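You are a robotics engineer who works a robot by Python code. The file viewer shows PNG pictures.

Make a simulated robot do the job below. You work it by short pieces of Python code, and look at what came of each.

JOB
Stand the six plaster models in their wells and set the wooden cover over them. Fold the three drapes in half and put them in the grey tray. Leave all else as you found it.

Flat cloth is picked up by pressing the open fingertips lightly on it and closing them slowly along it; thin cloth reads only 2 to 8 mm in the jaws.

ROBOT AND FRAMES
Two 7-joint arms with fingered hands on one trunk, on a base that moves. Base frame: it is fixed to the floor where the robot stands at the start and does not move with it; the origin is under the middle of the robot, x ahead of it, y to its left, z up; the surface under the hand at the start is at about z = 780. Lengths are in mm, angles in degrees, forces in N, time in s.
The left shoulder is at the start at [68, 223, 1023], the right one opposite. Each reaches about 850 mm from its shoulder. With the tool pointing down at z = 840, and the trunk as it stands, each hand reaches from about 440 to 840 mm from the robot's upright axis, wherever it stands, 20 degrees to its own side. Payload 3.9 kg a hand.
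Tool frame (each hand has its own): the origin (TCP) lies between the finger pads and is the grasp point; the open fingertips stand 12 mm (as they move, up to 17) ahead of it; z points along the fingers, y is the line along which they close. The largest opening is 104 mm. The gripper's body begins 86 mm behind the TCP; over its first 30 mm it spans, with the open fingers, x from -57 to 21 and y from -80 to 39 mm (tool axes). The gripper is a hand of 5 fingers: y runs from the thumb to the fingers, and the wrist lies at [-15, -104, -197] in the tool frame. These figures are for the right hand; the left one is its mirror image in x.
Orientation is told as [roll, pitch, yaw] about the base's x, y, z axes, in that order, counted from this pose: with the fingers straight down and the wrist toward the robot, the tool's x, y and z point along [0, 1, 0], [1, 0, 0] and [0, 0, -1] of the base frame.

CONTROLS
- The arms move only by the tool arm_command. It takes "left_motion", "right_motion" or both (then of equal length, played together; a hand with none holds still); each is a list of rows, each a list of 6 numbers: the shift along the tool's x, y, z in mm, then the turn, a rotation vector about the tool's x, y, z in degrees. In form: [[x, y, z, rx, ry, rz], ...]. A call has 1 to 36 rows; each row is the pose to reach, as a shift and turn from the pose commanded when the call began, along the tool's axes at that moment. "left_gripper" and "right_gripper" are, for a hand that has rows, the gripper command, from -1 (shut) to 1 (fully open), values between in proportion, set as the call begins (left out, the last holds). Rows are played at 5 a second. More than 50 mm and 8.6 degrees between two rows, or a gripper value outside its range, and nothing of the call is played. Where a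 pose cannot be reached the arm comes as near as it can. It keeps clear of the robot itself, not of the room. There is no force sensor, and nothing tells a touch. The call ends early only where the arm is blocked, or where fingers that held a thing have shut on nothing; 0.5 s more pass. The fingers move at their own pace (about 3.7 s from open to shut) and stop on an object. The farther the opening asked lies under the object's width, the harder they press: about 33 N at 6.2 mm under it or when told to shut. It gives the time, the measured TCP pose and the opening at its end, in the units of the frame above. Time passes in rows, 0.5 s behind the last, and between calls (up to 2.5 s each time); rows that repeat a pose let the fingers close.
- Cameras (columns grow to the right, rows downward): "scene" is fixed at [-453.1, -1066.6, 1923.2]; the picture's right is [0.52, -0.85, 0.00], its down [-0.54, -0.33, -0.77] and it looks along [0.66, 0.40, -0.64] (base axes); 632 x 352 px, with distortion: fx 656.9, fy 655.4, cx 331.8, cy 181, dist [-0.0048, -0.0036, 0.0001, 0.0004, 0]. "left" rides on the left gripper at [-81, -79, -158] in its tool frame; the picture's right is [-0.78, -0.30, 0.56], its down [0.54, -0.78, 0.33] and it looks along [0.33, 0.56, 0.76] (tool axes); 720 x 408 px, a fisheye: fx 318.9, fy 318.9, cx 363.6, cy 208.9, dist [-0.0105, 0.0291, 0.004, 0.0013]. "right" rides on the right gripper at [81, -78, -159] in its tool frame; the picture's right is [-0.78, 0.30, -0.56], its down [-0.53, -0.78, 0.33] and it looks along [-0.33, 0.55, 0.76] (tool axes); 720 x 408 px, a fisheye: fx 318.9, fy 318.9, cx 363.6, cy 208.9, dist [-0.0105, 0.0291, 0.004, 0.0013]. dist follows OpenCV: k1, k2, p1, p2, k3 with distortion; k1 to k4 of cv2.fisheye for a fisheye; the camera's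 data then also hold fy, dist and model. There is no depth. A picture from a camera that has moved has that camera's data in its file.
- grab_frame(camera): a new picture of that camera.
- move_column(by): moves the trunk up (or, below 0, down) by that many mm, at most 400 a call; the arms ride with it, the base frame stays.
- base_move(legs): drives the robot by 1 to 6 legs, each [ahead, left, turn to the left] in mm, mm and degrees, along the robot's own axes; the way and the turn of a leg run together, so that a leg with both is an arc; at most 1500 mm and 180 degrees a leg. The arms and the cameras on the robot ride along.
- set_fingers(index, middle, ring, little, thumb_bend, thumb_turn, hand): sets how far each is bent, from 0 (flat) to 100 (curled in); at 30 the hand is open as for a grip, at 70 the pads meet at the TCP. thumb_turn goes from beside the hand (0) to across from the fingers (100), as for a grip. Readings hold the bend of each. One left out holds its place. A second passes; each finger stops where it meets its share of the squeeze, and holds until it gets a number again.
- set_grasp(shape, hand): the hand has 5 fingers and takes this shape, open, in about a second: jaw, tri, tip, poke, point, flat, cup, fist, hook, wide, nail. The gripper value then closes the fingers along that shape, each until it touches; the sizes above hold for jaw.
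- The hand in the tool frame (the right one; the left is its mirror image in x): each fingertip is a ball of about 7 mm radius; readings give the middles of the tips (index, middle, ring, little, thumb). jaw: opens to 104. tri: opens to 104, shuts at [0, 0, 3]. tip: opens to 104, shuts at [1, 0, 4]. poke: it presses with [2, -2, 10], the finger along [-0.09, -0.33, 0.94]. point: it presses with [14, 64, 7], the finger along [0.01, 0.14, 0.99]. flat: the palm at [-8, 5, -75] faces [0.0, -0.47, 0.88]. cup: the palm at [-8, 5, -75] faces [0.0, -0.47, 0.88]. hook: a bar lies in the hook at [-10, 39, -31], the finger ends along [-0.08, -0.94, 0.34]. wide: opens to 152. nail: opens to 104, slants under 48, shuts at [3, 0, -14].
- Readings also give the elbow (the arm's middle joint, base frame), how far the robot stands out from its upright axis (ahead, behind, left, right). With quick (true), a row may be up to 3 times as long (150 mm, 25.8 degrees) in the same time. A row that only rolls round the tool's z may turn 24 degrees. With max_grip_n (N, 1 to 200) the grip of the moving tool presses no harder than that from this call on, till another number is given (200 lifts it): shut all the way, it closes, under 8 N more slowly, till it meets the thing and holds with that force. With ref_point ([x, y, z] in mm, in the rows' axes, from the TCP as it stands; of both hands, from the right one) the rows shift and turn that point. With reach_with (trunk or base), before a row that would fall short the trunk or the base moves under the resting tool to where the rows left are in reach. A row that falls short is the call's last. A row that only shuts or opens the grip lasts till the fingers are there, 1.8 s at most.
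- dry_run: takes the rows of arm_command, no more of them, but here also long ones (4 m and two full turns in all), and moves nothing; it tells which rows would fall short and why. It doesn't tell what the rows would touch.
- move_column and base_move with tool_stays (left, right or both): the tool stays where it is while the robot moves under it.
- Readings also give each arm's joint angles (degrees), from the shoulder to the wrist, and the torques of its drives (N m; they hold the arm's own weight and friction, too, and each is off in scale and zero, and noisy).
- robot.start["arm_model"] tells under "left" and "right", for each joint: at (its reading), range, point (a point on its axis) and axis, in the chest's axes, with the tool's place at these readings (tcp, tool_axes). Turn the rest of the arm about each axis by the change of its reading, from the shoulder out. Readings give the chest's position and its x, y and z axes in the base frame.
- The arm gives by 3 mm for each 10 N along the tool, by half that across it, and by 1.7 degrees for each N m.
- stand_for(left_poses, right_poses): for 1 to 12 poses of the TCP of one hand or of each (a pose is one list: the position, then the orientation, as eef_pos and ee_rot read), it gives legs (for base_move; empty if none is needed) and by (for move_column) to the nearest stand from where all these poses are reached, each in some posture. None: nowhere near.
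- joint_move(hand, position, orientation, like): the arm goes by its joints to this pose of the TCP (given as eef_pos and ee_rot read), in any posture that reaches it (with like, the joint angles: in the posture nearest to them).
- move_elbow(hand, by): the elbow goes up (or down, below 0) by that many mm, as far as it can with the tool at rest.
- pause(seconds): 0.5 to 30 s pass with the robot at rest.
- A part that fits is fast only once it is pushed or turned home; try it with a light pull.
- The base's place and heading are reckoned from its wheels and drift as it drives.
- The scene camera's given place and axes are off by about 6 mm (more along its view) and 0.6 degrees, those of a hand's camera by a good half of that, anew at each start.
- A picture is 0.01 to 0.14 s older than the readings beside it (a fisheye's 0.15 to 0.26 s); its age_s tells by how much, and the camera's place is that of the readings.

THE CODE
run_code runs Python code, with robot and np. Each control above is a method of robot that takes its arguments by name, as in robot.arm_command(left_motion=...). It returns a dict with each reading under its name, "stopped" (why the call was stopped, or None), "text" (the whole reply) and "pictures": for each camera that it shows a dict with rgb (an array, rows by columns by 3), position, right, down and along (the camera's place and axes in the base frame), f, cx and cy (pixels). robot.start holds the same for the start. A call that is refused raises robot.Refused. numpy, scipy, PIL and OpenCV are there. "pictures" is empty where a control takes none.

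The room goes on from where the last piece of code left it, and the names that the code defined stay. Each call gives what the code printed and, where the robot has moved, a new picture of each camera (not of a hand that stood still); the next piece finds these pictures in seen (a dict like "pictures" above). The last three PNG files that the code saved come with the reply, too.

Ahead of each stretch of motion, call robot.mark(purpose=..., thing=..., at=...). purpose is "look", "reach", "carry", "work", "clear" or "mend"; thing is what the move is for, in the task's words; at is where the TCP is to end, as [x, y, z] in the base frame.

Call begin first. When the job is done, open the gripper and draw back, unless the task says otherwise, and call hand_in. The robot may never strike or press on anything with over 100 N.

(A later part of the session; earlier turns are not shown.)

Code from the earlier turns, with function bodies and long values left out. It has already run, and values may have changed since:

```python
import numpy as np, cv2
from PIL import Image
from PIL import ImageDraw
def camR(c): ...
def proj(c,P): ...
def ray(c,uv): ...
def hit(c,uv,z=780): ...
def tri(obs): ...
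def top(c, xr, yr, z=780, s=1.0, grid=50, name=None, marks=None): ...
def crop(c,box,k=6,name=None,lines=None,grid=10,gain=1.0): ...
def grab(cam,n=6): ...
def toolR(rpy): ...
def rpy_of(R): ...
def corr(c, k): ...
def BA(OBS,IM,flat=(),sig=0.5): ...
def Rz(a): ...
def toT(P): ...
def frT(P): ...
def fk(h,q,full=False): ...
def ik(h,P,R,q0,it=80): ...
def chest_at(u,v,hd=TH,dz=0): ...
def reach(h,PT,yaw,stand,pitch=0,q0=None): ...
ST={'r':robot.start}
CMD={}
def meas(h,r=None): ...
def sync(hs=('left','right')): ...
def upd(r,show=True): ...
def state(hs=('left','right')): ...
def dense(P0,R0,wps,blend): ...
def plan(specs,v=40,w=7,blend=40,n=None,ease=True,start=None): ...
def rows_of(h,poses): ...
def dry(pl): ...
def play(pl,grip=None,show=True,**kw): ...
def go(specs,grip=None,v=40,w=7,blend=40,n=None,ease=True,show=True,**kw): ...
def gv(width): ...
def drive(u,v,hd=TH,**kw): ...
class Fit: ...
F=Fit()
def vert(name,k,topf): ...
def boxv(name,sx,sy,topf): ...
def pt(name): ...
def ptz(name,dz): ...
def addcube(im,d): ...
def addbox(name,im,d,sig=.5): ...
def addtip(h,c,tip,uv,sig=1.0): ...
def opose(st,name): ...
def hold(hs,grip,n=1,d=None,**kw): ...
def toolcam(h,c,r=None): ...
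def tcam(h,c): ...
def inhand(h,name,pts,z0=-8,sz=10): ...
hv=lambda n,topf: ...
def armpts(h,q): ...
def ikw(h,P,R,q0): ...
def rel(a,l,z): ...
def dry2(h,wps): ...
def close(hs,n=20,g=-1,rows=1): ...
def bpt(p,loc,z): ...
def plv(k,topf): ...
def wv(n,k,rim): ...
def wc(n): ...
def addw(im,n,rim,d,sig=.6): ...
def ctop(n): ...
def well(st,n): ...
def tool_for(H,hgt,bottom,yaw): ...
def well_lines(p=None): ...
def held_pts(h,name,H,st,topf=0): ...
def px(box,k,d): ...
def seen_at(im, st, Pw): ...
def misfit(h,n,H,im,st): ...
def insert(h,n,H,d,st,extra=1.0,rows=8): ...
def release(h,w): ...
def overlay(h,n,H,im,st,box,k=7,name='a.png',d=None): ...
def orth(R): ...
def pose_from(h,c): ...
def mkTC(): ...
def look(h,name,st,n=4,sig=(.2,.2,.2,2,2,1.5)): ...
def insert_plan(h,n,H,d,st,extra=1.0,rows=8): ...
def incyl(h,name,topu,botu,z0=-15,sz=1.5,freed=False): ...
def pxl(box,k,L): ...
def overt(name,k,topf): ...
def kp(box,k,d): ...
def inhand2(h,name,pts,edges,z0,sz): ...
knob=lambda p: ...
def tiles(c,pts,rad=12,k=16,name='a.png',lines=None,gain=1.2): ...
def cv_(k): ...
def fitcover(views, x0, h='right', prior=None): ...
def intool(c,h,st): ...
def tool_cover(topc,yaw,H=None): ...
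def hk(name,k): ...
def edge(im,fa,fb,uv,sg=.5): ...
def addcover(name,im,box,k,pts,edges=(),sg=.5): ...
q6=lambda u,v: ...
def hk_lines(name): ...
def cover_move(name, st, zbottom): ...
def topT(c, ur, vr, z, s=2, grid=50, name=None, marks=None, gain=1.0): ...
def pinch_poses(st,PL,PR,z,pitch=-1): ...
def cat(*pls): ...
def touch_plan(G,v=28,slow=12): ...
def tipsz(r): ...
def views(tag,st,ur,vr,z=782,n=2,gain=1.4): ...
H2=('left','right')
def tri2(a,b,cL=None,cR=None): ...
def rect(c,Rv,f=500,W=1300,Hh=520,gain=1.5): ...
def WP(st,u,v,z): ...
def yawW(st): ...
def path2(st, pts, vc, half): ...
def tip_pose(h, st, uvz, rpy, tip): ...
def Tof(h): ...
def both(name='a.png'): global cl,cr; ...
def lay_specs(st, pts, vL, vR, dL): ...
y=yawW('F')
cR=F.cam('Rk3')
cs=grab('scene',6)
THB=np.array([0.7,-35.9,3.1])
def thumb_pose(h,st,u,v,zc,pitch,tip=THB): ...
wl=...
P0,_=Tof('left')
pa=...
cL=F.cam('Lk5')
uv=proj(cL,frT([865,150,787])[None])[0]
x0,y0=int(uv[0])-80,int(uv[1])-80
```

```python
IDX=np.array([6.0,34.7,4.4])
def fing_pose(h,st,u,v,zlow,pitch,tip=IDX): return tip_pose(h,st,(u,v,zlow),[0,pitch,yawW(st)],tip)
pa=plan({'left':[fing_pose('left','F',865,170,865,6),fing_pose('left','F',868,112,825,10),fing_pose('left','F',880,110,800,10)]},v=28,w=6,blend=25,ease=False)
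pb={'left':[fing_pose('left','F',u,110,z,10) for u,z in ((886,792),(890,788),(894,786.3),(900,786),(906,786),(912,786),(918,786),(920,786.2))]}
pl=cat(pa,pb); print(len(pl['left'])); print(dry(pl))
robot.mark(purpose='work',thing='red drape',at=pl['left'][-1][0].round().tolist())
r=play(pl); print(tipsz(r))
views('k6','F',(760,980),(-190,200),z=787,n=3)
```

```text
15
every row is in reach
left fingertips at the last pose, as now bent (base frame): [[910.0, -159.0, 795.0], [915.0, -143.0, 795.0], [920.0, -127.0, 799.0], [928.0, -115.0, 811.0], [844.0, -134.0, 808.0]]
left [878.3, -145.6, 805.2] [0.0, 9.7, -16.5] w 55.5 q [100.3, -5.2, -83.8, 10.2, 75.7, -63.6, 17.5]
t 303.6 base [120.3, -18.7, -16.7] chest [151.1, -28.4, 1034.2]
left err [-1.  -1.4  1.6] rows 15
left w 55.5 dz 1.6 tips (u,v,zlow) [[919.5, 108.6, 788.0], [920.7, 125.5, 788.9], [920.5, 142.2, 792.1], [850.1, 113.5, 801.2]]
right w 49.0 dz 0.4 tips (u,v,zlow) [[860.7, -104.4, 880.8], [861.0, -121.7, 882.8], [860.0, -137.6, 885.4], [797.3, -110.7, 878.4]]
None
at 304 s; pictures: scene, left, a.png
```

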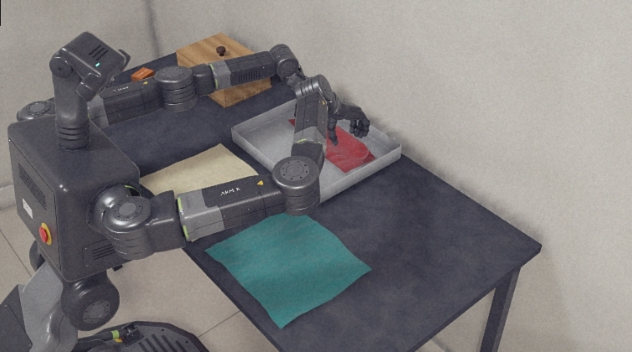

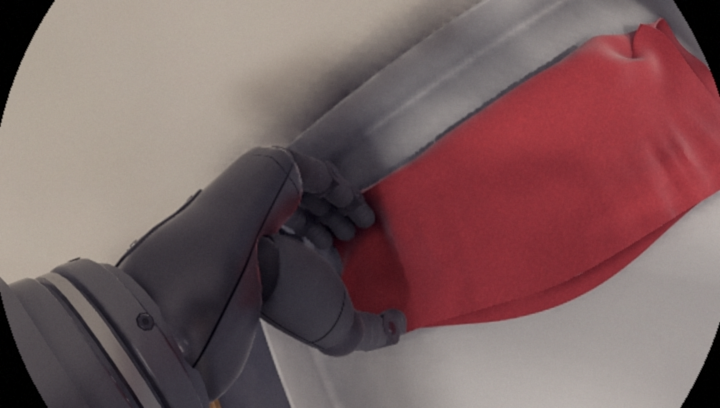

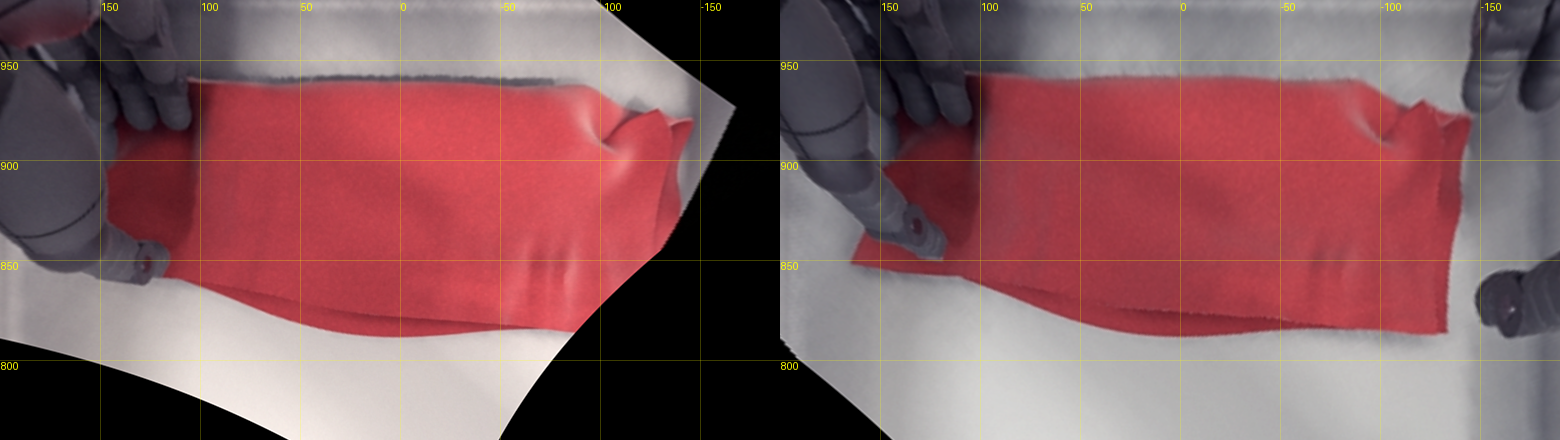

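```python
print([(k,v[2]) for k,v in F.im.items()])
for k,v in F.im.items():
    if v[0] in H2 and v[2] not in 'ABC':
        rr=v[1].get('r',{}); P,R=pose_from(v[0],v[1]); 
        print(k,v[2],np.round(toT(F.w_of(v[2],P)),1),np.round(rpy_of(R),1))
```

```text
[('S0', '0'), ('L0', '0'), ('R0', '0'), ('L1', 'A'), ('R1', 'A'), ('L2', 'A'), ('R2', 'A'), ('R3', 'A'), ('L3', 'A'), ('L4', 'A'), ('L6', 'B'), ('R6', 'B'), ('L7', 'B'), ('L8', 'B'), ('R9', 'B'), ('L9', 'B'), ('R10', 'B'), ('R11', 'B'), ('L12', 'B'), ('R12', 'B'), ('L13', 'B'), ('R13', 'B'), ('R14', 'B'), ('L15', 'B'), ('R15', 'B'), ('L16', 'B'), ('R16', 'B'), ('L17', 'B'), ('L18', 'B'), ('R18', 'B'), ('R19', 'B'), ('L20', 'B'), ('R20', 'B'), ('L21', 'B'), ('L22', 'B'), ('R22', 'B'), ('R23', 'B'), ('L24', 'B'), ('R25', 'C'), ('L25', 'C'), ('R26', 'C'), ('R27', 'C'), ('R28', 'D'), ('L28', 'D'), ('S28', '0'), ('R29', 'D'), ('L29', 'D'), ('R30', 'D'), ('L30', 'D'), ('S30', '0'), ('R31', 'D'), ('L31', 'D'), ('S31', '0'), ('R32', 'D'), ('L32', 'D'), ('S32', '0'), ('R33', 'D'), ('L33', 'D'), ('S33', '0'), ('R34', 'D'), ('L34', 'D'), ('S34', '0'), ('L35', 'D'), ('S35', '0'), ('S36', '0'), ('R36', 'D'), ('L37', 'E'), ('R37', 'E'), ('S37', '0'), ('L38', 'E'), ('R38', 'E'), ('S38', '0'), ('L39', 'E'), ('R39', 'E'), ('S39', '0'), ('L40', 'E'), ('R40', 'E'), ('L41', 'E'), ('R41', 'E'), ('L42', 'E'), ('R42', 'E'), ('L43', 'E'), ('R43', 'E'), ('L44', 'E'), ('R44', 'E'), ('L45', 'E'), ('R45', 'E'), ('L46', 'E'), ('R46', 'E'), ('L47', 'E'), ('R47', 'E'), ('L48', 'E'), ('R48', 'E'), ('L49', 'E'), ('R49', 'E'), ('L50', 'E'), ('R50', 'E'), ('L51', 'F'), ('R51', 'F'), ('S51', '0'), ('L52', 'F'), ('R52', 'F'), ('L53', 'F'), ('R53', 'F'), ('L54', 'F'), ('R54', 'F'), ('L55', 'F'), ('R55', 'F'), ('L56', 'F'), ('R56', 'F'), ('L57', 'F'),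 ('R57', 'F'), ('L58', 'F'), ('R58', 'F'), ('L59', 'F'), ('R59', 'F'), ('L60', 'F'), ('R60', 'F'), ('L61', 'F'), ('R61', 'F'), ('L62', 'F'), ('R62', 'F'), ('L63', 'F'), ('R63', 'F'), ('L64', 'F'), ('R64', 'F'), ('L65', 'F'), ('R65', 'F'), ('L66', 'F'), ('R66', 'F'), ('L67', 'F'), ('R67', 'F'), ('L68', 'F'), ('R68', 'F'), ('L69', 'F'), ('R69', 'F'), ('L70', 'F'), ('R70', 'F'), ('L71', 'F'), ('R71', 'F'), ('L72', 'F'), ('R72', 'F'), ('L73', 'F'), ('R73', 'F'), ('L74', 'F'), ('R74', 'F'), ('Lh1', 'F'), ('Rh1', 'F'), ('Sh1', 'F'), ('Lk1', 'F'), ('Rk1', 'F'), ('Lk2', 'F'), ('Rk2', 'F'), ('Lk3', 'F'), ('Rk3', 'F'), ('Lk4', 'F'), ('Rk4', 'F'), ('Lk5', 'F'), ('Rk5', 'F'), ('Lk6', 'F'), ('Rk6', 'F')]
L0 0 [495.   96.8 991.5] [-0.   0.1  0.1]
R0 0 [ 528.6 -293.8 1026.3] [-0.   0.   0.1]
R28 D [ 833.3  474.5 1006.2] [ 2.2 -0.3 31.6]
L28 D [771.5 730.8 943.8] [ -0.4  -0.  -17.6]
R29 D [ 833.3  474.5 1006.2] [ 2.2 -0.3 31.6]
L29 D [771.5 730.8 943.8] [ -0.4  -0.  -17.6]
R30 D [ 833.2  474.2 1006.4] [ 2.2 -0.4 31.5]
L30 D [771.5 730.4 944.2] [ -0.3  -0.  -17.6]
R31 D [827.9 472.5 974.2] [ 7.2 -1.9 31.5]
L31 D [771.5 730.4 944.2] [ -0.3  -0.  -17.6]
R32 D [826.9 471.2 911.3] [ 7.7 -1.8 31.4]
L32 D [771.3 730.3 944.3] [ -0.3  -0.1 -17.7]
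R33 D [826.9 471.2 911.3] [ 7.7 -1.8 31.4]
L33 D [771.3 730.3 944.3] [ -0.3  -0.1 -17.7]
R34 D [826.4 472.4 898. ] [ 8.2 -1.8 27.5]
L34 D [771.6 730.3 944.1] [ -0.3  -0.  -17.6]
L35 D [771.4 730.2 944.2] [ -0.3  -0.  -17.7]
R36 D [825.8 474.5 888.7] [ 8.2 -2.2 27.6]
L37 E [499.7 513.9 890. ] [ -0.2  -1.  -16.8]
R37 E [499.  264.2 890.3] [  0.1  -1.3 -16.6]
L38 E [493.2 518.3 793.4] [  0.1  -1.1 -15.9]
R38 E [495.7 264.1 793. ] [ -0.   -1.1 -16.1]
L39 E [493.4 518.4 815.1] [  0.1  -1.1 -15.9]
R39 E [495.4 264.4 815. ] [ -0.   -1.1 -16.1]
L40 E [493.5 518.4 845.3] [  0.   -1.1 -15.9]
R40 E [495.6 263.6 845. ] [ -0.   -1.1 -16.1]
L41 E [498.2 516.3 791.1] [  0.   -1.1 -15.5]
R41 E [503.5 265.7 790.8] [  0.   -1.3 -15.5]
L42 E [497.4 516.  791.4] [  0.1  -1.1 -15.5]
R42 E [502.9 265.9 792.8] [  0.1  -0.8 -15.6]
L43 E [498.1 515.7 792.1] [ -0.   -0.8 -15.5]
R43 E [503.9 266.1 791.5] [  0.1  -1.4 -15.5]
L44 E [498.8 516.5 793.4] [ -0.   -1.4 -15.4]
R44 E [504.3 265.9 792.1] [  0.1  -1.  -15.5]
L45 E [498.7 516.5 793.3] [ -0.   -1.4 -15.4]
R45 E [509.3 266.  792.2] [  0.1  -0.9 -15.5]
L46 E [498.7 516.5 793.4] [ -0.   -1.4 -15.4]
R46 E [510.3 266.1 792.2] [  0.1  -0.9 -15.5]
L47 E [498.7 516.5 793.4] [ -0.   -1.4 -15.4]
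R47 E [510.5 265.6 792.6] [  0.2  -1.  -15.6]
L48 E [498.7 516.5 793.4] [ -0.   -1.4 -15.4]
R48 E [509.7 266.5 793.6] [  0.2  -1.2 -15.4]
L49 E [498.3 516.3 855.7] [  0.   -1.1 -15.4]
R49 E [511.1 266.1 857.9] [  0.1  -1.2 -15.5]
L50 E [530.6 510.1 950. ] [ -0.3  -8.1 -16.7]
R50 E [528.6 257.7 949.9] [ -0.2  -7.9 -16.8]
L51 F [644.5 142.4 949.6] [ -0.3  -8.1 -16.6]
R51 F [ 642.5 -109.8  949.9] [ -0.2  -7.9 -16.8]
L52 F [744.7 131.1 806.7] [ -0.1 -15.2 -16.8]
R52 F [ 744.8 -121.4  806.9] [  0.1 -15.4 -16.7]
L53 F [744.8 131.  806.1] [ -0.  -15.1 -16.8]
R53 F [ 744.5 -121.   806.3] [  0.  -15.1 -16.6]
L54 F [745.2 131.  876.3] [ -0.  -15.1 -16.8]
R54 F [ 744.6 -121.4  875.9] [  0.  -15.2 -16.7]
L55 F [745.1 130.9 876.4] [ -0.1 -15.2 -16.8]
R55 F [ 744.7 -121.3  875.8] [  0.  -15.2 -16.7]
L56 F [828.4 109.8 797.8] [ -0.    0.1 -16.8]
R56 F [ 744.4 -121.7  875.7] [  0.  -15.2 -16.7]
L57 F [839.5 110.  796.5] [  0.1   0.  -16.8]
R57 F [ 744.5 -121.7  875.9] [  0.  -15.2 -16.7]
L58 F [741.5 118.2 861.5] [  0.   -0.  -16.8]
R58 F [ 839.2 -121.2  799.2] [  0.1  -2.8 -16.6]
L59 F [741.5 118.2 861.4] [ -0.   -0.  -16.8]
R59 F [ 891.5 -121.1  798.6] [  0.   -2.7 -16.6]
L60 F [737.7 112.2 855.6] [  0.    0.  -16.8]
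R60 F [ 740.5 -118.5  855.7] [ -0.2   0.1 -16.8]
L61 F [783.8 110.  779.6] [  0.    4.1 -24.7]
R61 F [ 788.9 -116.1  779.2] [-0.1  3.9 -8.7]
L62 F [799.6 117.  777.9] [  0.    3.5 -24.8]
R62 F [ 794.3 -108.3  779.6] [-0.   3.3 -8.8]
L63 F [800.5 117.5 778.1] [  0.    3.5 -24.7]
R63 F [ 817.1 -113.3  779.1] [-0.1  3.2 -8.6]
L64 F [818.9 128.2 849.6] [  0.1   1.2 -16.9]
R64 F [ 820.5 -117.9  849.7] [ -0.3   1.3 -16.7]
L65 F [818.9 128.2 849.6] [  0.1   1.2 -16.9]
R65 F [ 820.5 -117.9  849.7] [ -0.3   1.3 -16.7]
L66 F [818.1 126.9 797.6] [  0.    0.8 -16.4]
R66 F [ 822.6 -116.9  798.3] [  0.    1.  -16.7]
L67 F [817.8 126.4 797. ] [ -0.    1.1 -16.5]
R67 F [ 822.6 -117.   796.9] [ -0.2   1.2 -16.7]
L68 F [816.6 126.8 797.5] [ -0.1   1.1 -16.5]
R68 F [ 822.4 -116.8  796.3] [  0.1   1.2 -16.6]
L69 F [817.  126.8 797.5] [ -0.1   1.1 -16.5]
R69 F [ 825.8 -114.1  797.6] [ -0.1  -0.7 -16.7]
L70 F [817.1 126.7 797.6] [ -0.    1.  -16.5]
R70 F [ 831.3 -113.9  798.1] [ -0.1  -0.9 -16.7]
L71 F [817.5 126.7 797.6] [ -0.    1.  -16.5]
R71 F [ 836.7 -113.9  796.6] [ -0.   -1.7 -16.7]
L72 F [817.7 127.3 797.8] [ -0.1   1.  -16.5]
R72 F [ 837.7 -108.3  828.3] [  0.2  -0.2 -12.7]
L73 F [817.5 127.4 798. ] [ -0.1   1.  -16.5]
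R73 F [ 833.2 -111.   799. ] [  0.1  -1.1 -14.7]
L74 F [817.4 127.3 842.7] [ -0.1   1.1 -16.5]
R74 F [ 832.4 -111.5  842.3] [  0.1  -1.  -14.8]
Lh1 F [744.6 129.7 941.3] [ -0.1   4.  -16.5]
Rh1 F [ 771.8 -113.5  952. ] [ -0.    4.2 -16.6]
Lk1 F [703.3 131.3 847.7] [ -0.1   1.2 -16.7]
Rk1 F [ 739.8 -114.4  849.4] [ -0.1   1.2 -16.6]
Lk2 F [869.3 131.8 802.2] [ -0.   -2.  -16.6]
Rk2 F [ 912.2 -113.7  802. ] [ -0.   -1.7 -16.5]
Lk3 F [912.2 134.4 827.3] [ -0.   -5.8 -16.5]
Rk3 F [ 913.3 -116.6  826.7] [ -0.2  -4.9 -16.5]
Lk4 F [956.7 124.9 823.5] [ -0.2 -25.8 -16.5]
Rk4 F [ 828.9 -110.5  890.4] [ -0.1  -3.1 -16.6]
Lk5 F [838.6 265.2 891.5] [ -0.1  -3.  -16.4]
Rk5 F [ 828.9 -109.9  890.6] [ -0.2  -3.1 -16.6]
Lk6 F [885.5 114.2 805.7] [ -0.1   9.7 -16.5]
Rk6 F [ 828.6 -111.1  890.6] [ -0.1  -3.1 -16.6]
at 304 s; pictures: none, as the robot has not moved
```

```python
ks=['37','38','40','41','42','43','44','49']
ims=[]
for k in ks:
    a=topT(F.cam('L'+k),(340,660),(220,570),781,1.1,gain=1.4); b=topT(F.cam('R'+k),(340,660),(220,570),781,1.1,gain=1.4)
    ImageDraw.Draw(a).text((150,20),k,fill=(255,255,255)); ims+= [a,b]
w,h=ims[0].size
W=Image.new('RGB',(w*4,h*4))
for i,im in enumerate(ims): W.paste(im,((i%4)*w,(i//4)*h))
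W.save('a.png')
```

```text
at 304 s; pictures: a.png
```

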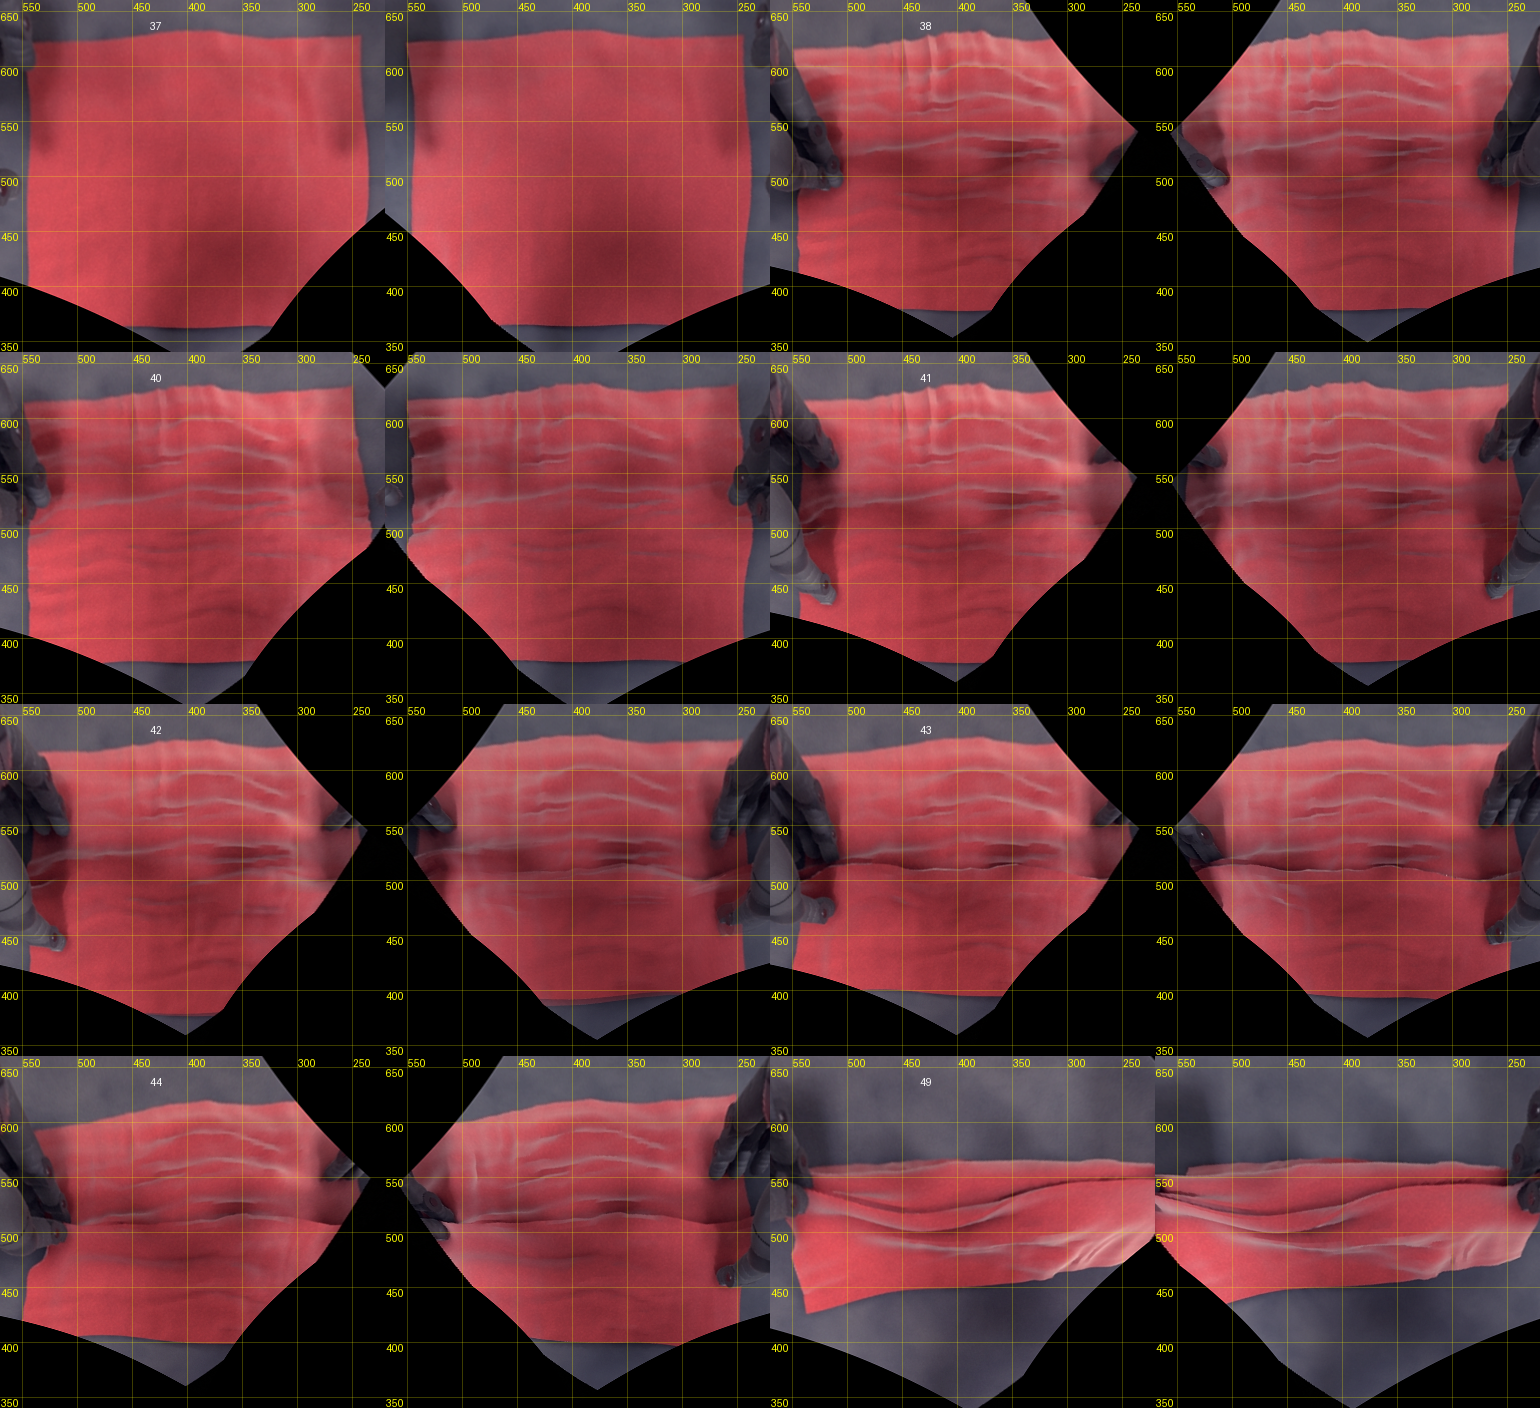

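```python
P0,_=Tof('left'); print(P0)
BU,BV=12,35
du,dv=120.5-BU,17.3-BV
pa=plan({'left':[(WP('F',P0[0]+1,P0[1],P0[2]+22),[0,8,y]),(WP('F',830,125,875),[0,3,y]),(WP('F',500+du,178+dv,880),[0,-1,y-1.7])],
         'right':[(WP('F',493+du,-66+dv,880),[0,-1,y-1.7])]},v=30,w=6,blend=30)
print(len(pa['left'])); print(dry(pa))
```

```text
[886.6 116.  803.6]
13
every row is in reach
left fingertips at the last pose, as now bent (base frame): [[656.0, -39.0, 877.0], [661.0, -23.0, 878.0], [667.0, -7.0, 882.0], [673.0, 6.0, 894.0], [591.0, -11.0, 877.0]]
right fingertips at the last pose, as now bent (base frame): [[581.0, -258.0, 877.0], [576.0, -274.0, 878.0], [570.0, -290.0, 881.0], [566.0, -305.0, 893.0], [518.0, -244.0, 877.0]]
at 304 s; pictures: scene
```

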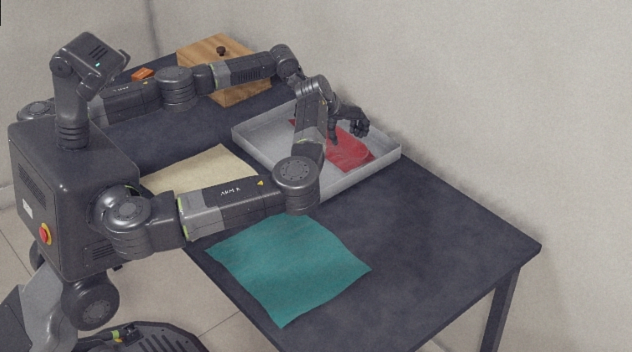

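```python
robot.mark(purpose='clear',thing='red drape',at=pa['left'][-1][0].round().tolist())
r=play(pa,grip={'left':1,'right':1})
views('k7','F',(640,1000),(-200,210),z=787,n=4)
import shutil; shutil.copy('a.png','b.png')
print(F.p['stF'],F.p['stE'])
```

```text
left [624.6, -22.9, 880.9] [-0.1, -1.0, -18.3] w 101.1 q [110.5, 47.9, -89.4, 127.2, 61.8, -84.1, 79.2]
right [549.3, -253.9, 880.5] [-0.1, -1.0, -18.4] w 101.1 q [107.5, 39.0, -86.1, 125.8, 60.2, -92.1, 86.8]
t 307.8 base [120.3, -18.7, -16.7] chest [150.3, -27.3, 1033.9]
left err [-1.  -1.   0.9] rows 13
right err [ 0.4 -0.2  0.5] rows 13
[ 3.2  0.1 -0.3] [ 1.6 -5.1 -0.3]
at 308 s; pictures: scene, right, left, a.png, b.png
```

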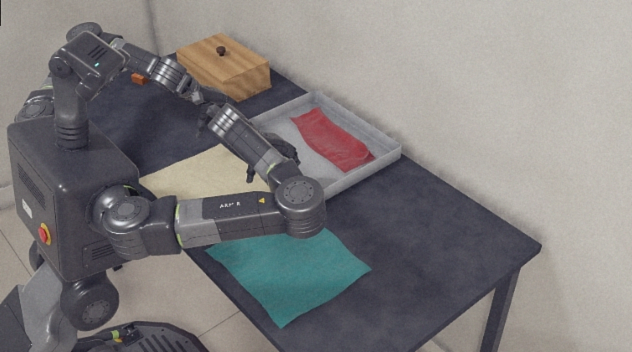

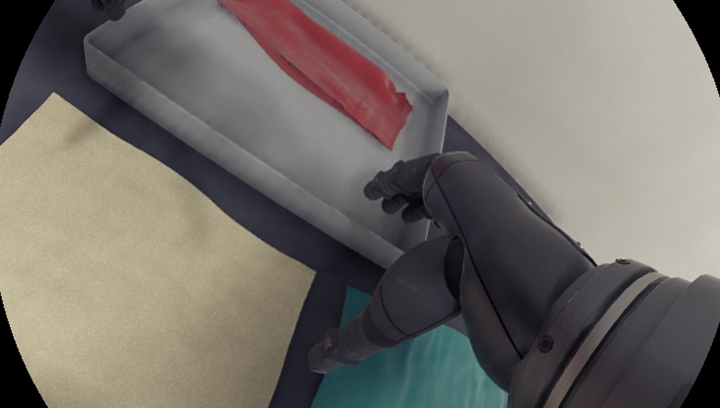

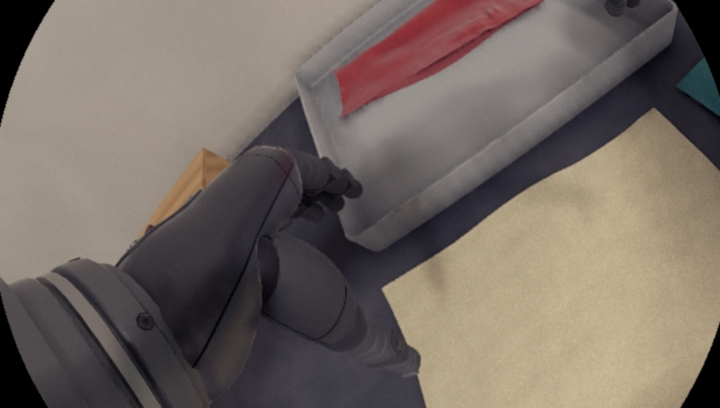

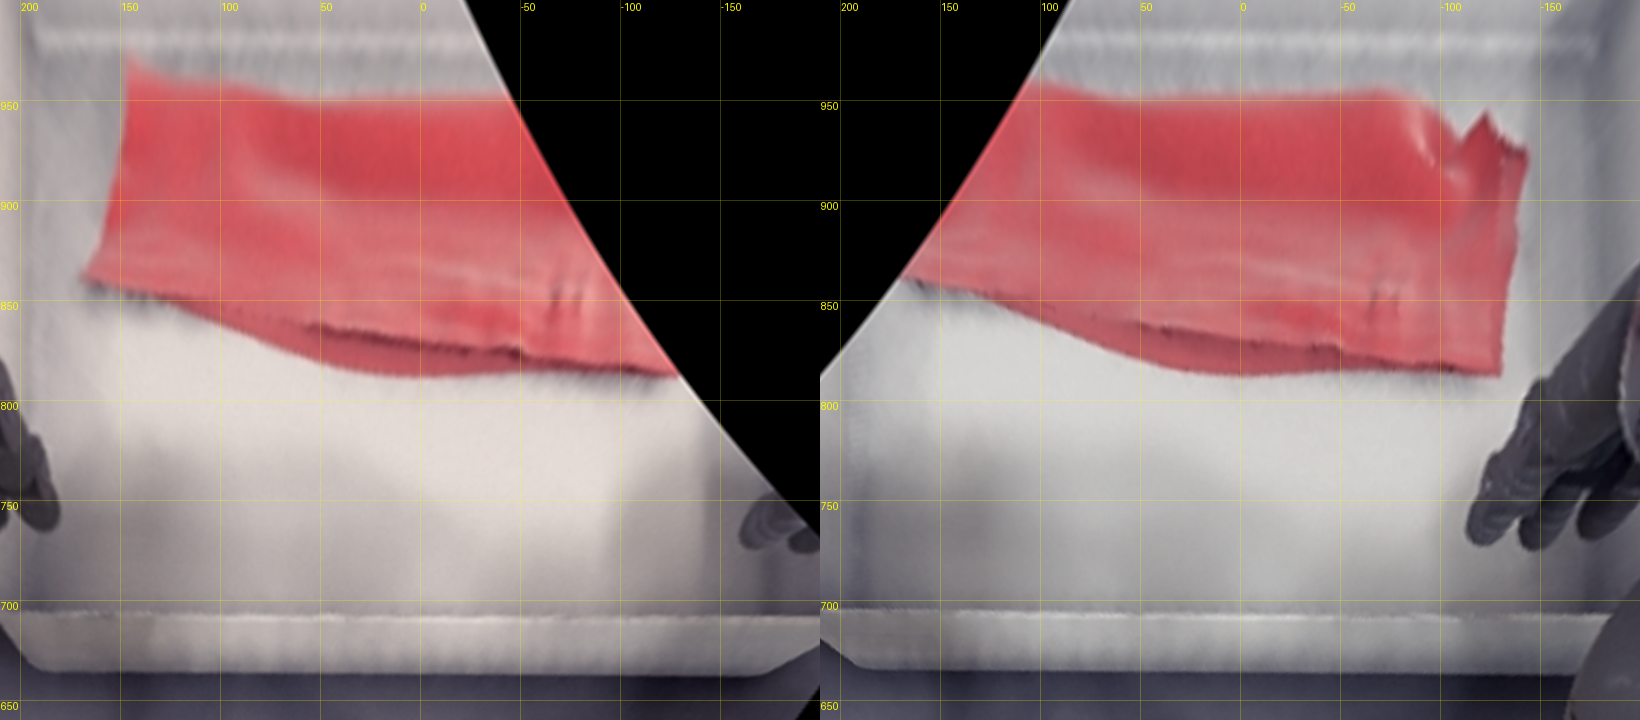

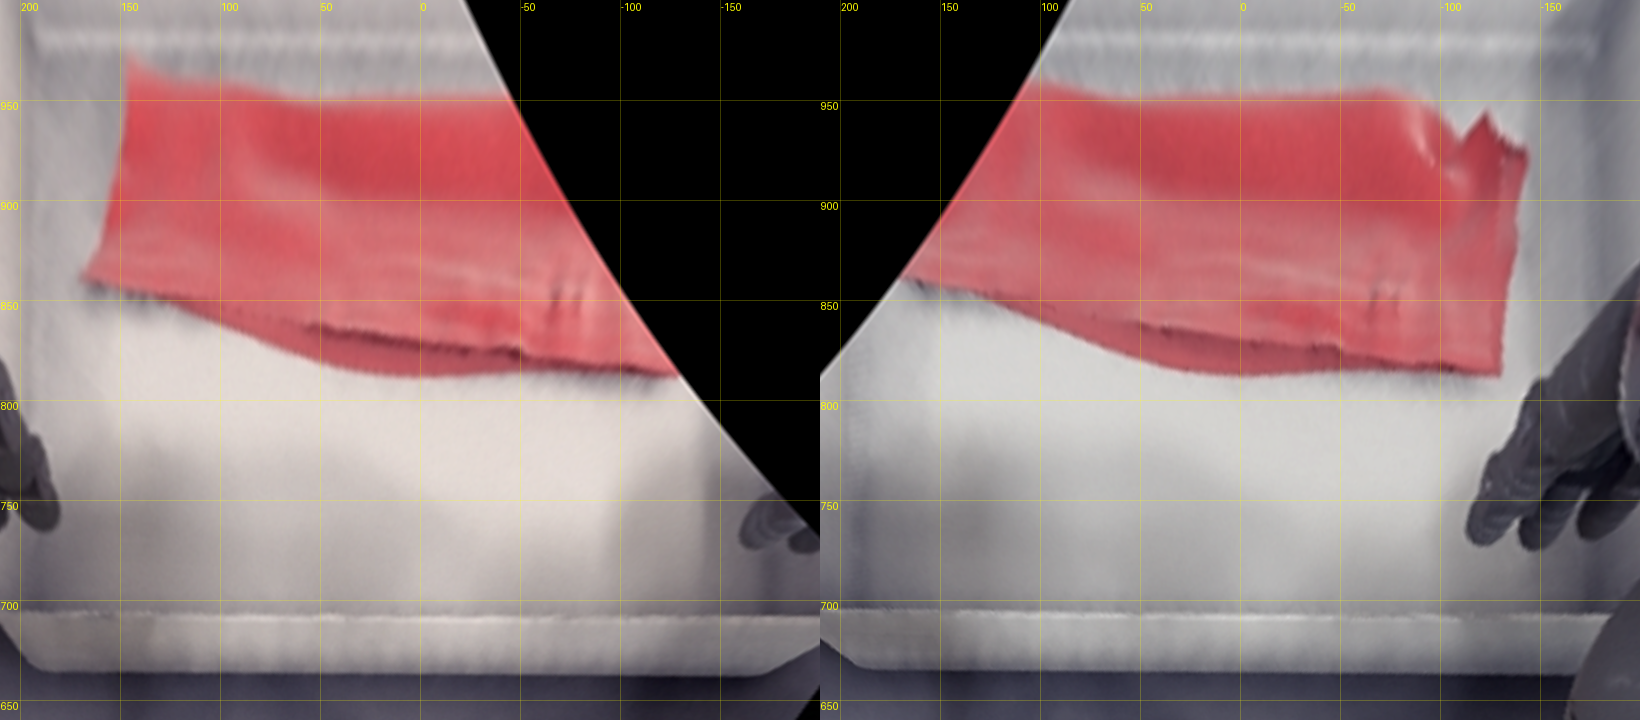

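```python
robot.mark(purpose='reach',thing='yellow drape',at=WP('F',496,56,880).round().tolist())
r=drive(BU,BV,hd=-16.7)
F.add_stand('G',ST['r']['robot x, y, heading'],(6,6,.5),F.p['stF'].copy()); CUR='G'
views('y0','G',(340,720),(-130,240),z=781,n=4,gain=1.1)
for h in H2: print(Tof(h))
```

```text
left [523.9, 26.8, 881.8] [-0.1, -1.1, -18.3] w 101.1 q [110.5, 47.9, -89.4, 127.3, 61.8, -84.2, 79.2]
right [448.3, -204.1, 881.4] [-0.1, -1.1, -18.3] w 101.1 q [107.6, 39.1, -86.1, 126.0, 60.2, -92.2, 86.9]
t 309.4 base [23.0, 30.5, -16.9] chest [49.7, 22.3, 1034.0]
base in table frame [13.1 35.9  0. ]
(array([496.9, 177.2, 881.8]), array([ -0.1,  -1.1, -18.3]))
(array([490.8, -65.7, 881.4]), array([ -0.1,  -1.1, -18.3]))
at 309 s; pictures: scene, right, left, a.png
```

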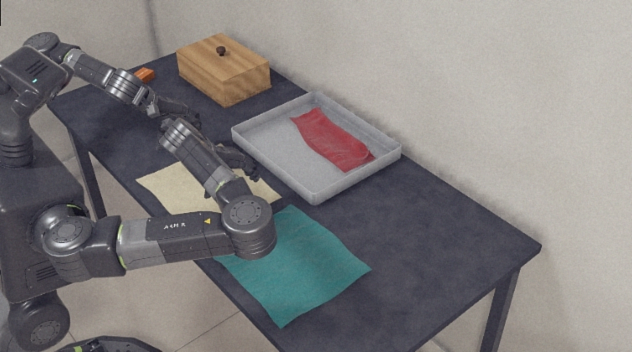

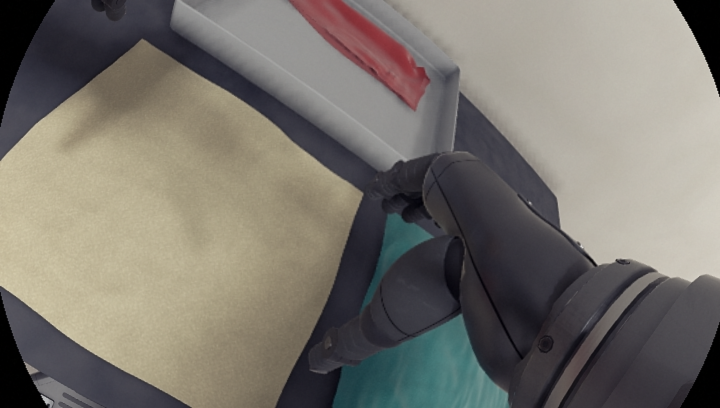

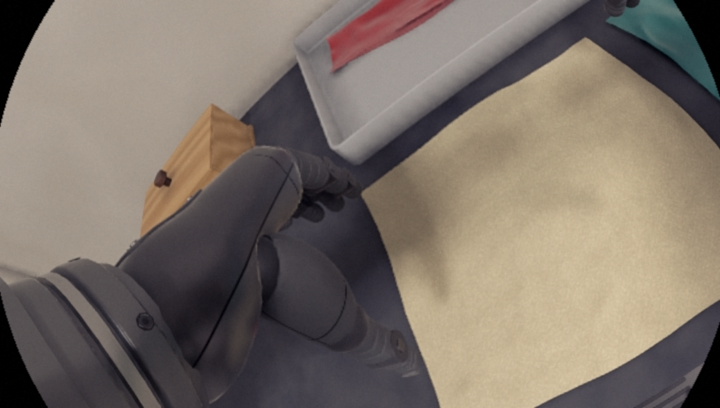

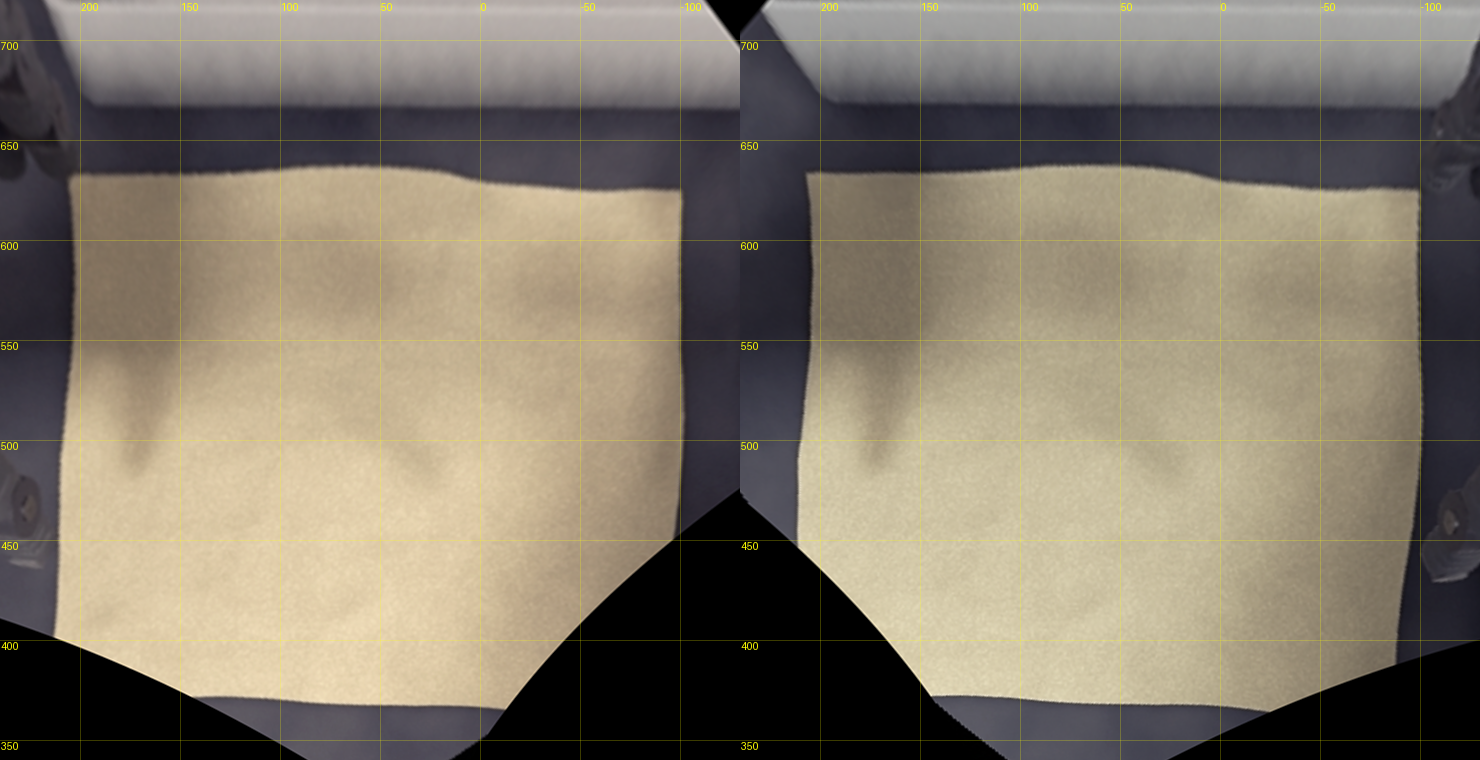

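```python
G=pinch_poses('G',(503,179),(495,-70),790.3)
pl=touch_plan(G); print(len(pl['left']))
robot.mark(purpose='reach',thing='yellow drape',at=G['right'][0].round().tolist())
r=play(pl); tipsz(r)
```

```text
6
left [530.6, 26.4, 790.9] [-0.1, -1.1, -18.3] w 101.1 q [99.9, 47.8, -96.4, 126.3, 46.6, -77.7, 83.3]
right [451.6, -209.7, 791.1] [-0.1, -1.2, -18.3] w 101.1 q [97.8, 39.8, -94.0, 125.7, 45.6, -85.9, 90.4]
t 311.1 base [22.9, 30.6, -17.0] chest [49.6, 22.1, 1033.8]
left err [ 0.4 -0.4  0.6] rows 6
right err [ 0.5 -0.3  0.8] rows 6
left w 101.1 dz 0.6 tips (u,v,zlow) [[562.0, 171.0, 781.4], [562.6, 188.8, 781.5], [563.1, 204.8, 784.0], [443.3, 181.2, 780.6]]
right w 101.1 dz 0.8 tips (u,v,zlow) [[553.8, -66.2, 784.0], [553.6, -84.8, 781.7], [554.6, -99.1, 785.3], [435.8, -68.2, 781.5]]
at 311 s; pictures: scene, right, left
```

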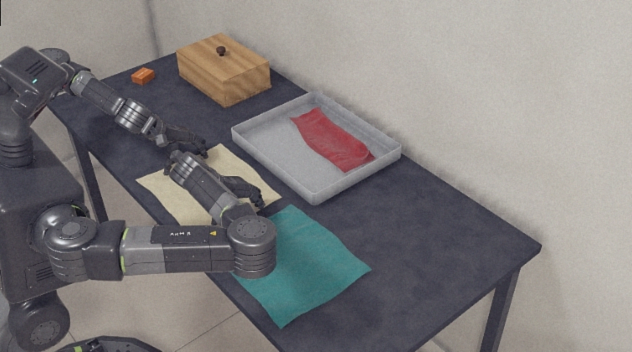

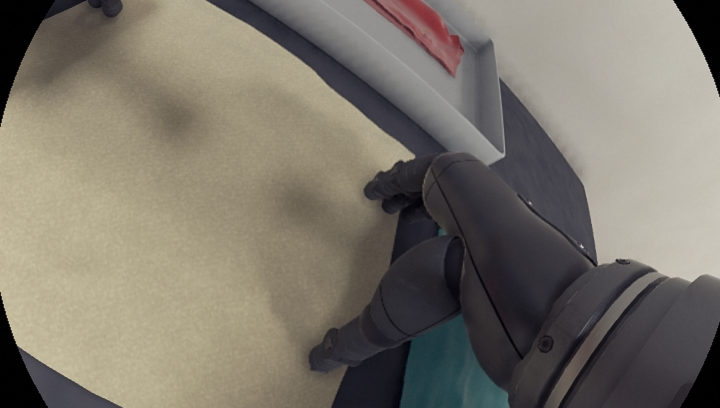

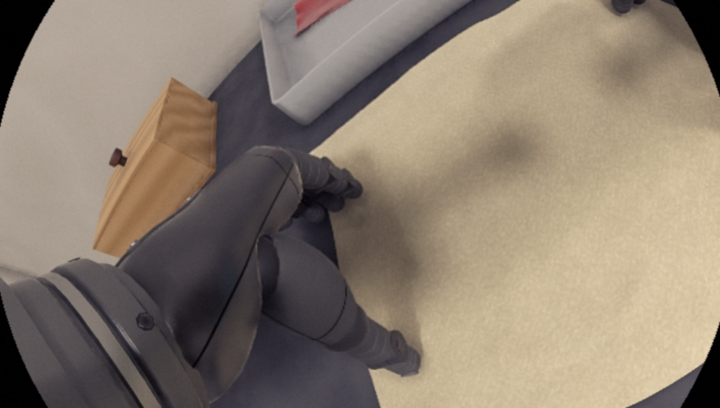

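```python
r=play({h:[CMD[h]]*18 for h in H2},grip={'left':-1,'right':-1},max_grip_n=30); tipsz(r)
print(r['left_bend'],r['right_bend']); print(r['left_fingertips'],r['right_fingertips'])
views('y1','G',(340,720),(-130,240),z=781,n=2,gain=1.1)
```

```text
STOPPED: stopped in row 1 (left hand): the held thing left the tool; the commanded pose is now the measured one
left [531.9, 25.4, 792.7] [-0.1, -1.1, -18.3] w 0.0 q [100.2, 47.7, -96.1, 126.2, 47.0, -77.9, 83.2]
right [452.9, -210.1, 792.5] [-0.1, -1.2, -18.3] w 31.5 q [98.0, 39.8, -93.8, 125.7, 45.8, -86.0, 90.1]
t 315.5 base [22.9, 30.6, -17.0] chest [50.6, 21.8, 1033.6]
left err [ 1.7 -1.4  2.4] rows 18
right err [ 1.8 -0.7  2.2] rows 18
time_s: 315.5
left_eef_pos: [531.9, 25.4, 792.7]
left_ee_rot: [-0.1, -1.1, -18.3]
left_width: 0.0
left_shape: jaw
left_bend: [70.0, 70.0, 71.0, 45.0, 69.0, 100.0]
left_fingertips: [[-5.5, 3.0, 4.6], [10.2, 7.3, 4.5], [27.0, 3.3, 0.5], [42.6, 41.6, -12.0], [0.6, -8.6, 3.2]]
left_joint angles: [100.2, 47.7, -96.1, 126.2, 47.0, -77.9, 83.2]
left_joint torques: [10.74, -0.49, 5.88, 1.03, -0.31, -0.01, 0.09]
left_elbow: [441.0, 376.0, 1019.0]
right_eef_pos: [452.9, -210.1, 792.5]
right_ee_rot: [-0.1, -1.2, -18.3]
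right_width: 31.5
right_shape: jaw
right_bend: [68.0, 64.0, 69.0, 69.0, 55.0, 100.0]
right_fingertips: [[5.8, 11.2, 3.3], [-11.2, 14.8, 3.1], [-27.9, 8.6, 0.6], [-42.5, 10.6, -12.5], [-0.4, -39.8, 2.8]]
right_joint angles: [98.0, 39.8, -93.8, 125.7, 45.8, -86.0, 90.1]
right_joint torques: [13.34, 0.43, 6.18, -0.25, -0.91, -0.14, 0.07]
right_elbow: [218.0, -465.0, 1008.0]
left joints allow a turn about the tool's z of: [230.0, -100.0]
right joints allow a turn about the tool's z of: [90.0, -240.0]
trunk travel left (down, up): [-154.0, 238.0]
robot x, y, heading: [22.9, 30.6, -17.0]
stands out: [540.0, 430.0, 520.0, 480.0]
chest position: [50.6, 21.8, 1033.6]
chest axes: [[0.9378, -0.2823, -0.202], [0.2882, 0.9576, -0.0001], [0.1934, -0.0581, 0.9794]]
stopped in row 1 (left hand): the held thing left the tool; the commanded pose is now the measured one
left w 0.0 dz 0.0 tips (u,v,zlow) [[507.9, 172.5, 781.2], [512.7, 188.1, 781.3], [509.1, 205.0, 785.2], [496.5, 179.0, 782.3]]
right w 31.5 dz 0.0 tips (u,v,zlow) [[508.4, -64.7, 782.4], [511.5, -81.8, 782.7], [504.8, -98.3, 785.1], [457.2, -69.4, 781.9]]
[70.0, 70.0, 71.0, 45.0, 69.0, 100.0] [68.0, 64.0, 69.0, 69.0, 55.0, 100.0]
[[-5.5, 3.0, 4.6], [10.2, 7.3, 4.5], [27.0, 3.3, 0.5], [42.6, 41.6, -12.0], [0.6, -8.6, 3.2]] [[5.8, 11.2, 3.3], [-11.2, 14.8, 3.1], [-27.9, 8.6, 0.6], [-42.5, 10.6, -12.5], [-0.4, -39.8, 2.8]]
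at 316 s; pictures: scene, right, left, a.png
```

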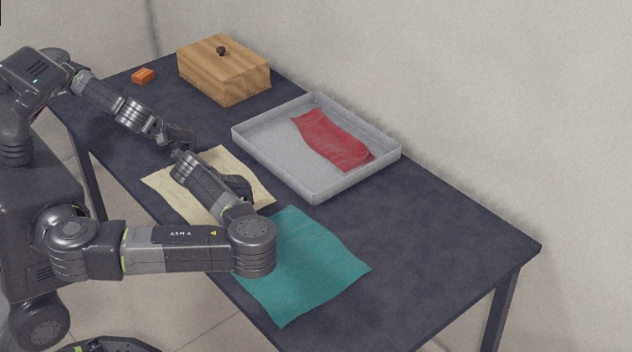

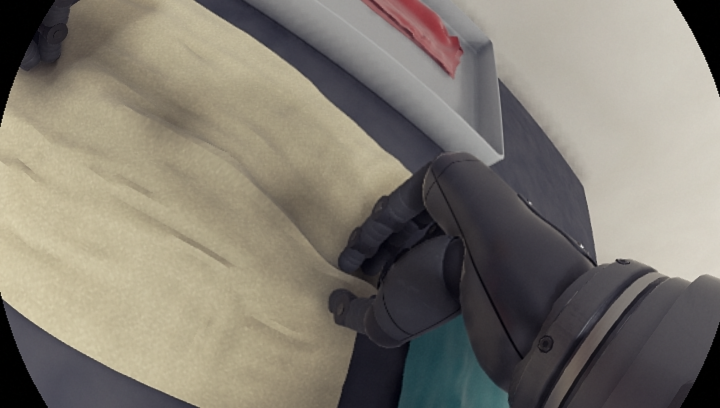

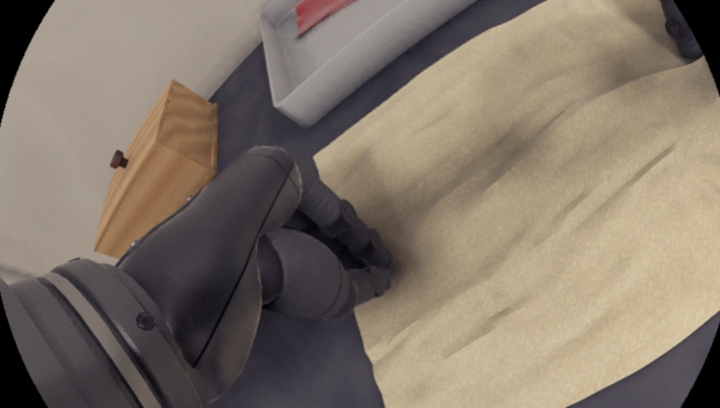

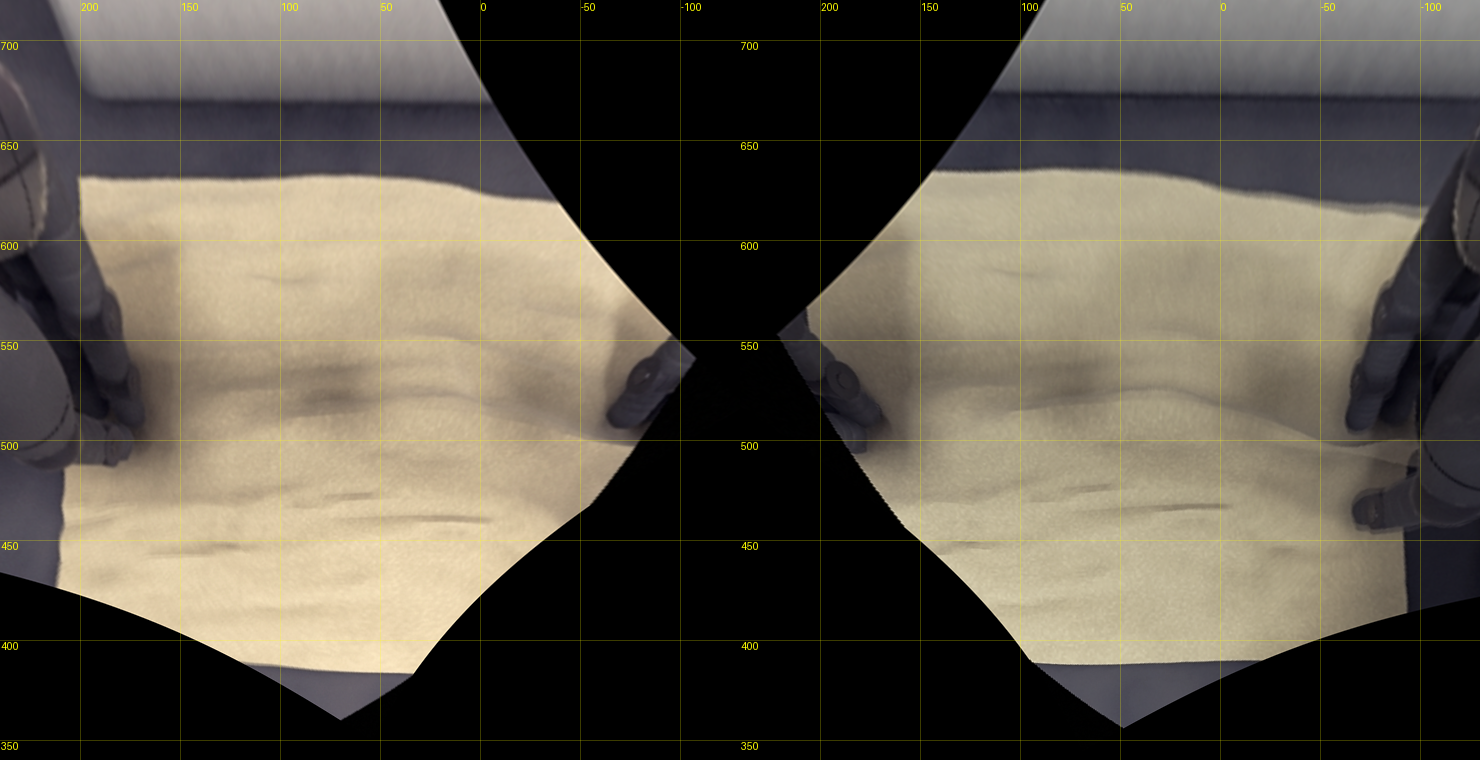

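```python
views('y2','G',(340,720),(-130,240),z=781,n=3,gain=1.1)
cL=F.cam('Ly2'); cR=F.cam('Ry2')
W=Image.new('RGB',(1600,800)); W.paste(crop(cL,(300,180,460,340),5,grid=0,gain=1.3),(0,0)); W.paste(crop(cR,(260,180,420,340),5,grid=0,gain=1.3),(800,0)); W.save('b.png')
print(robot.grab_frame(camera='right').keys())
```

```text
dict_keys(['stopped', 'text', 'taken', 'pictures'])
at 320 s; pictures: a.png, b.png
```

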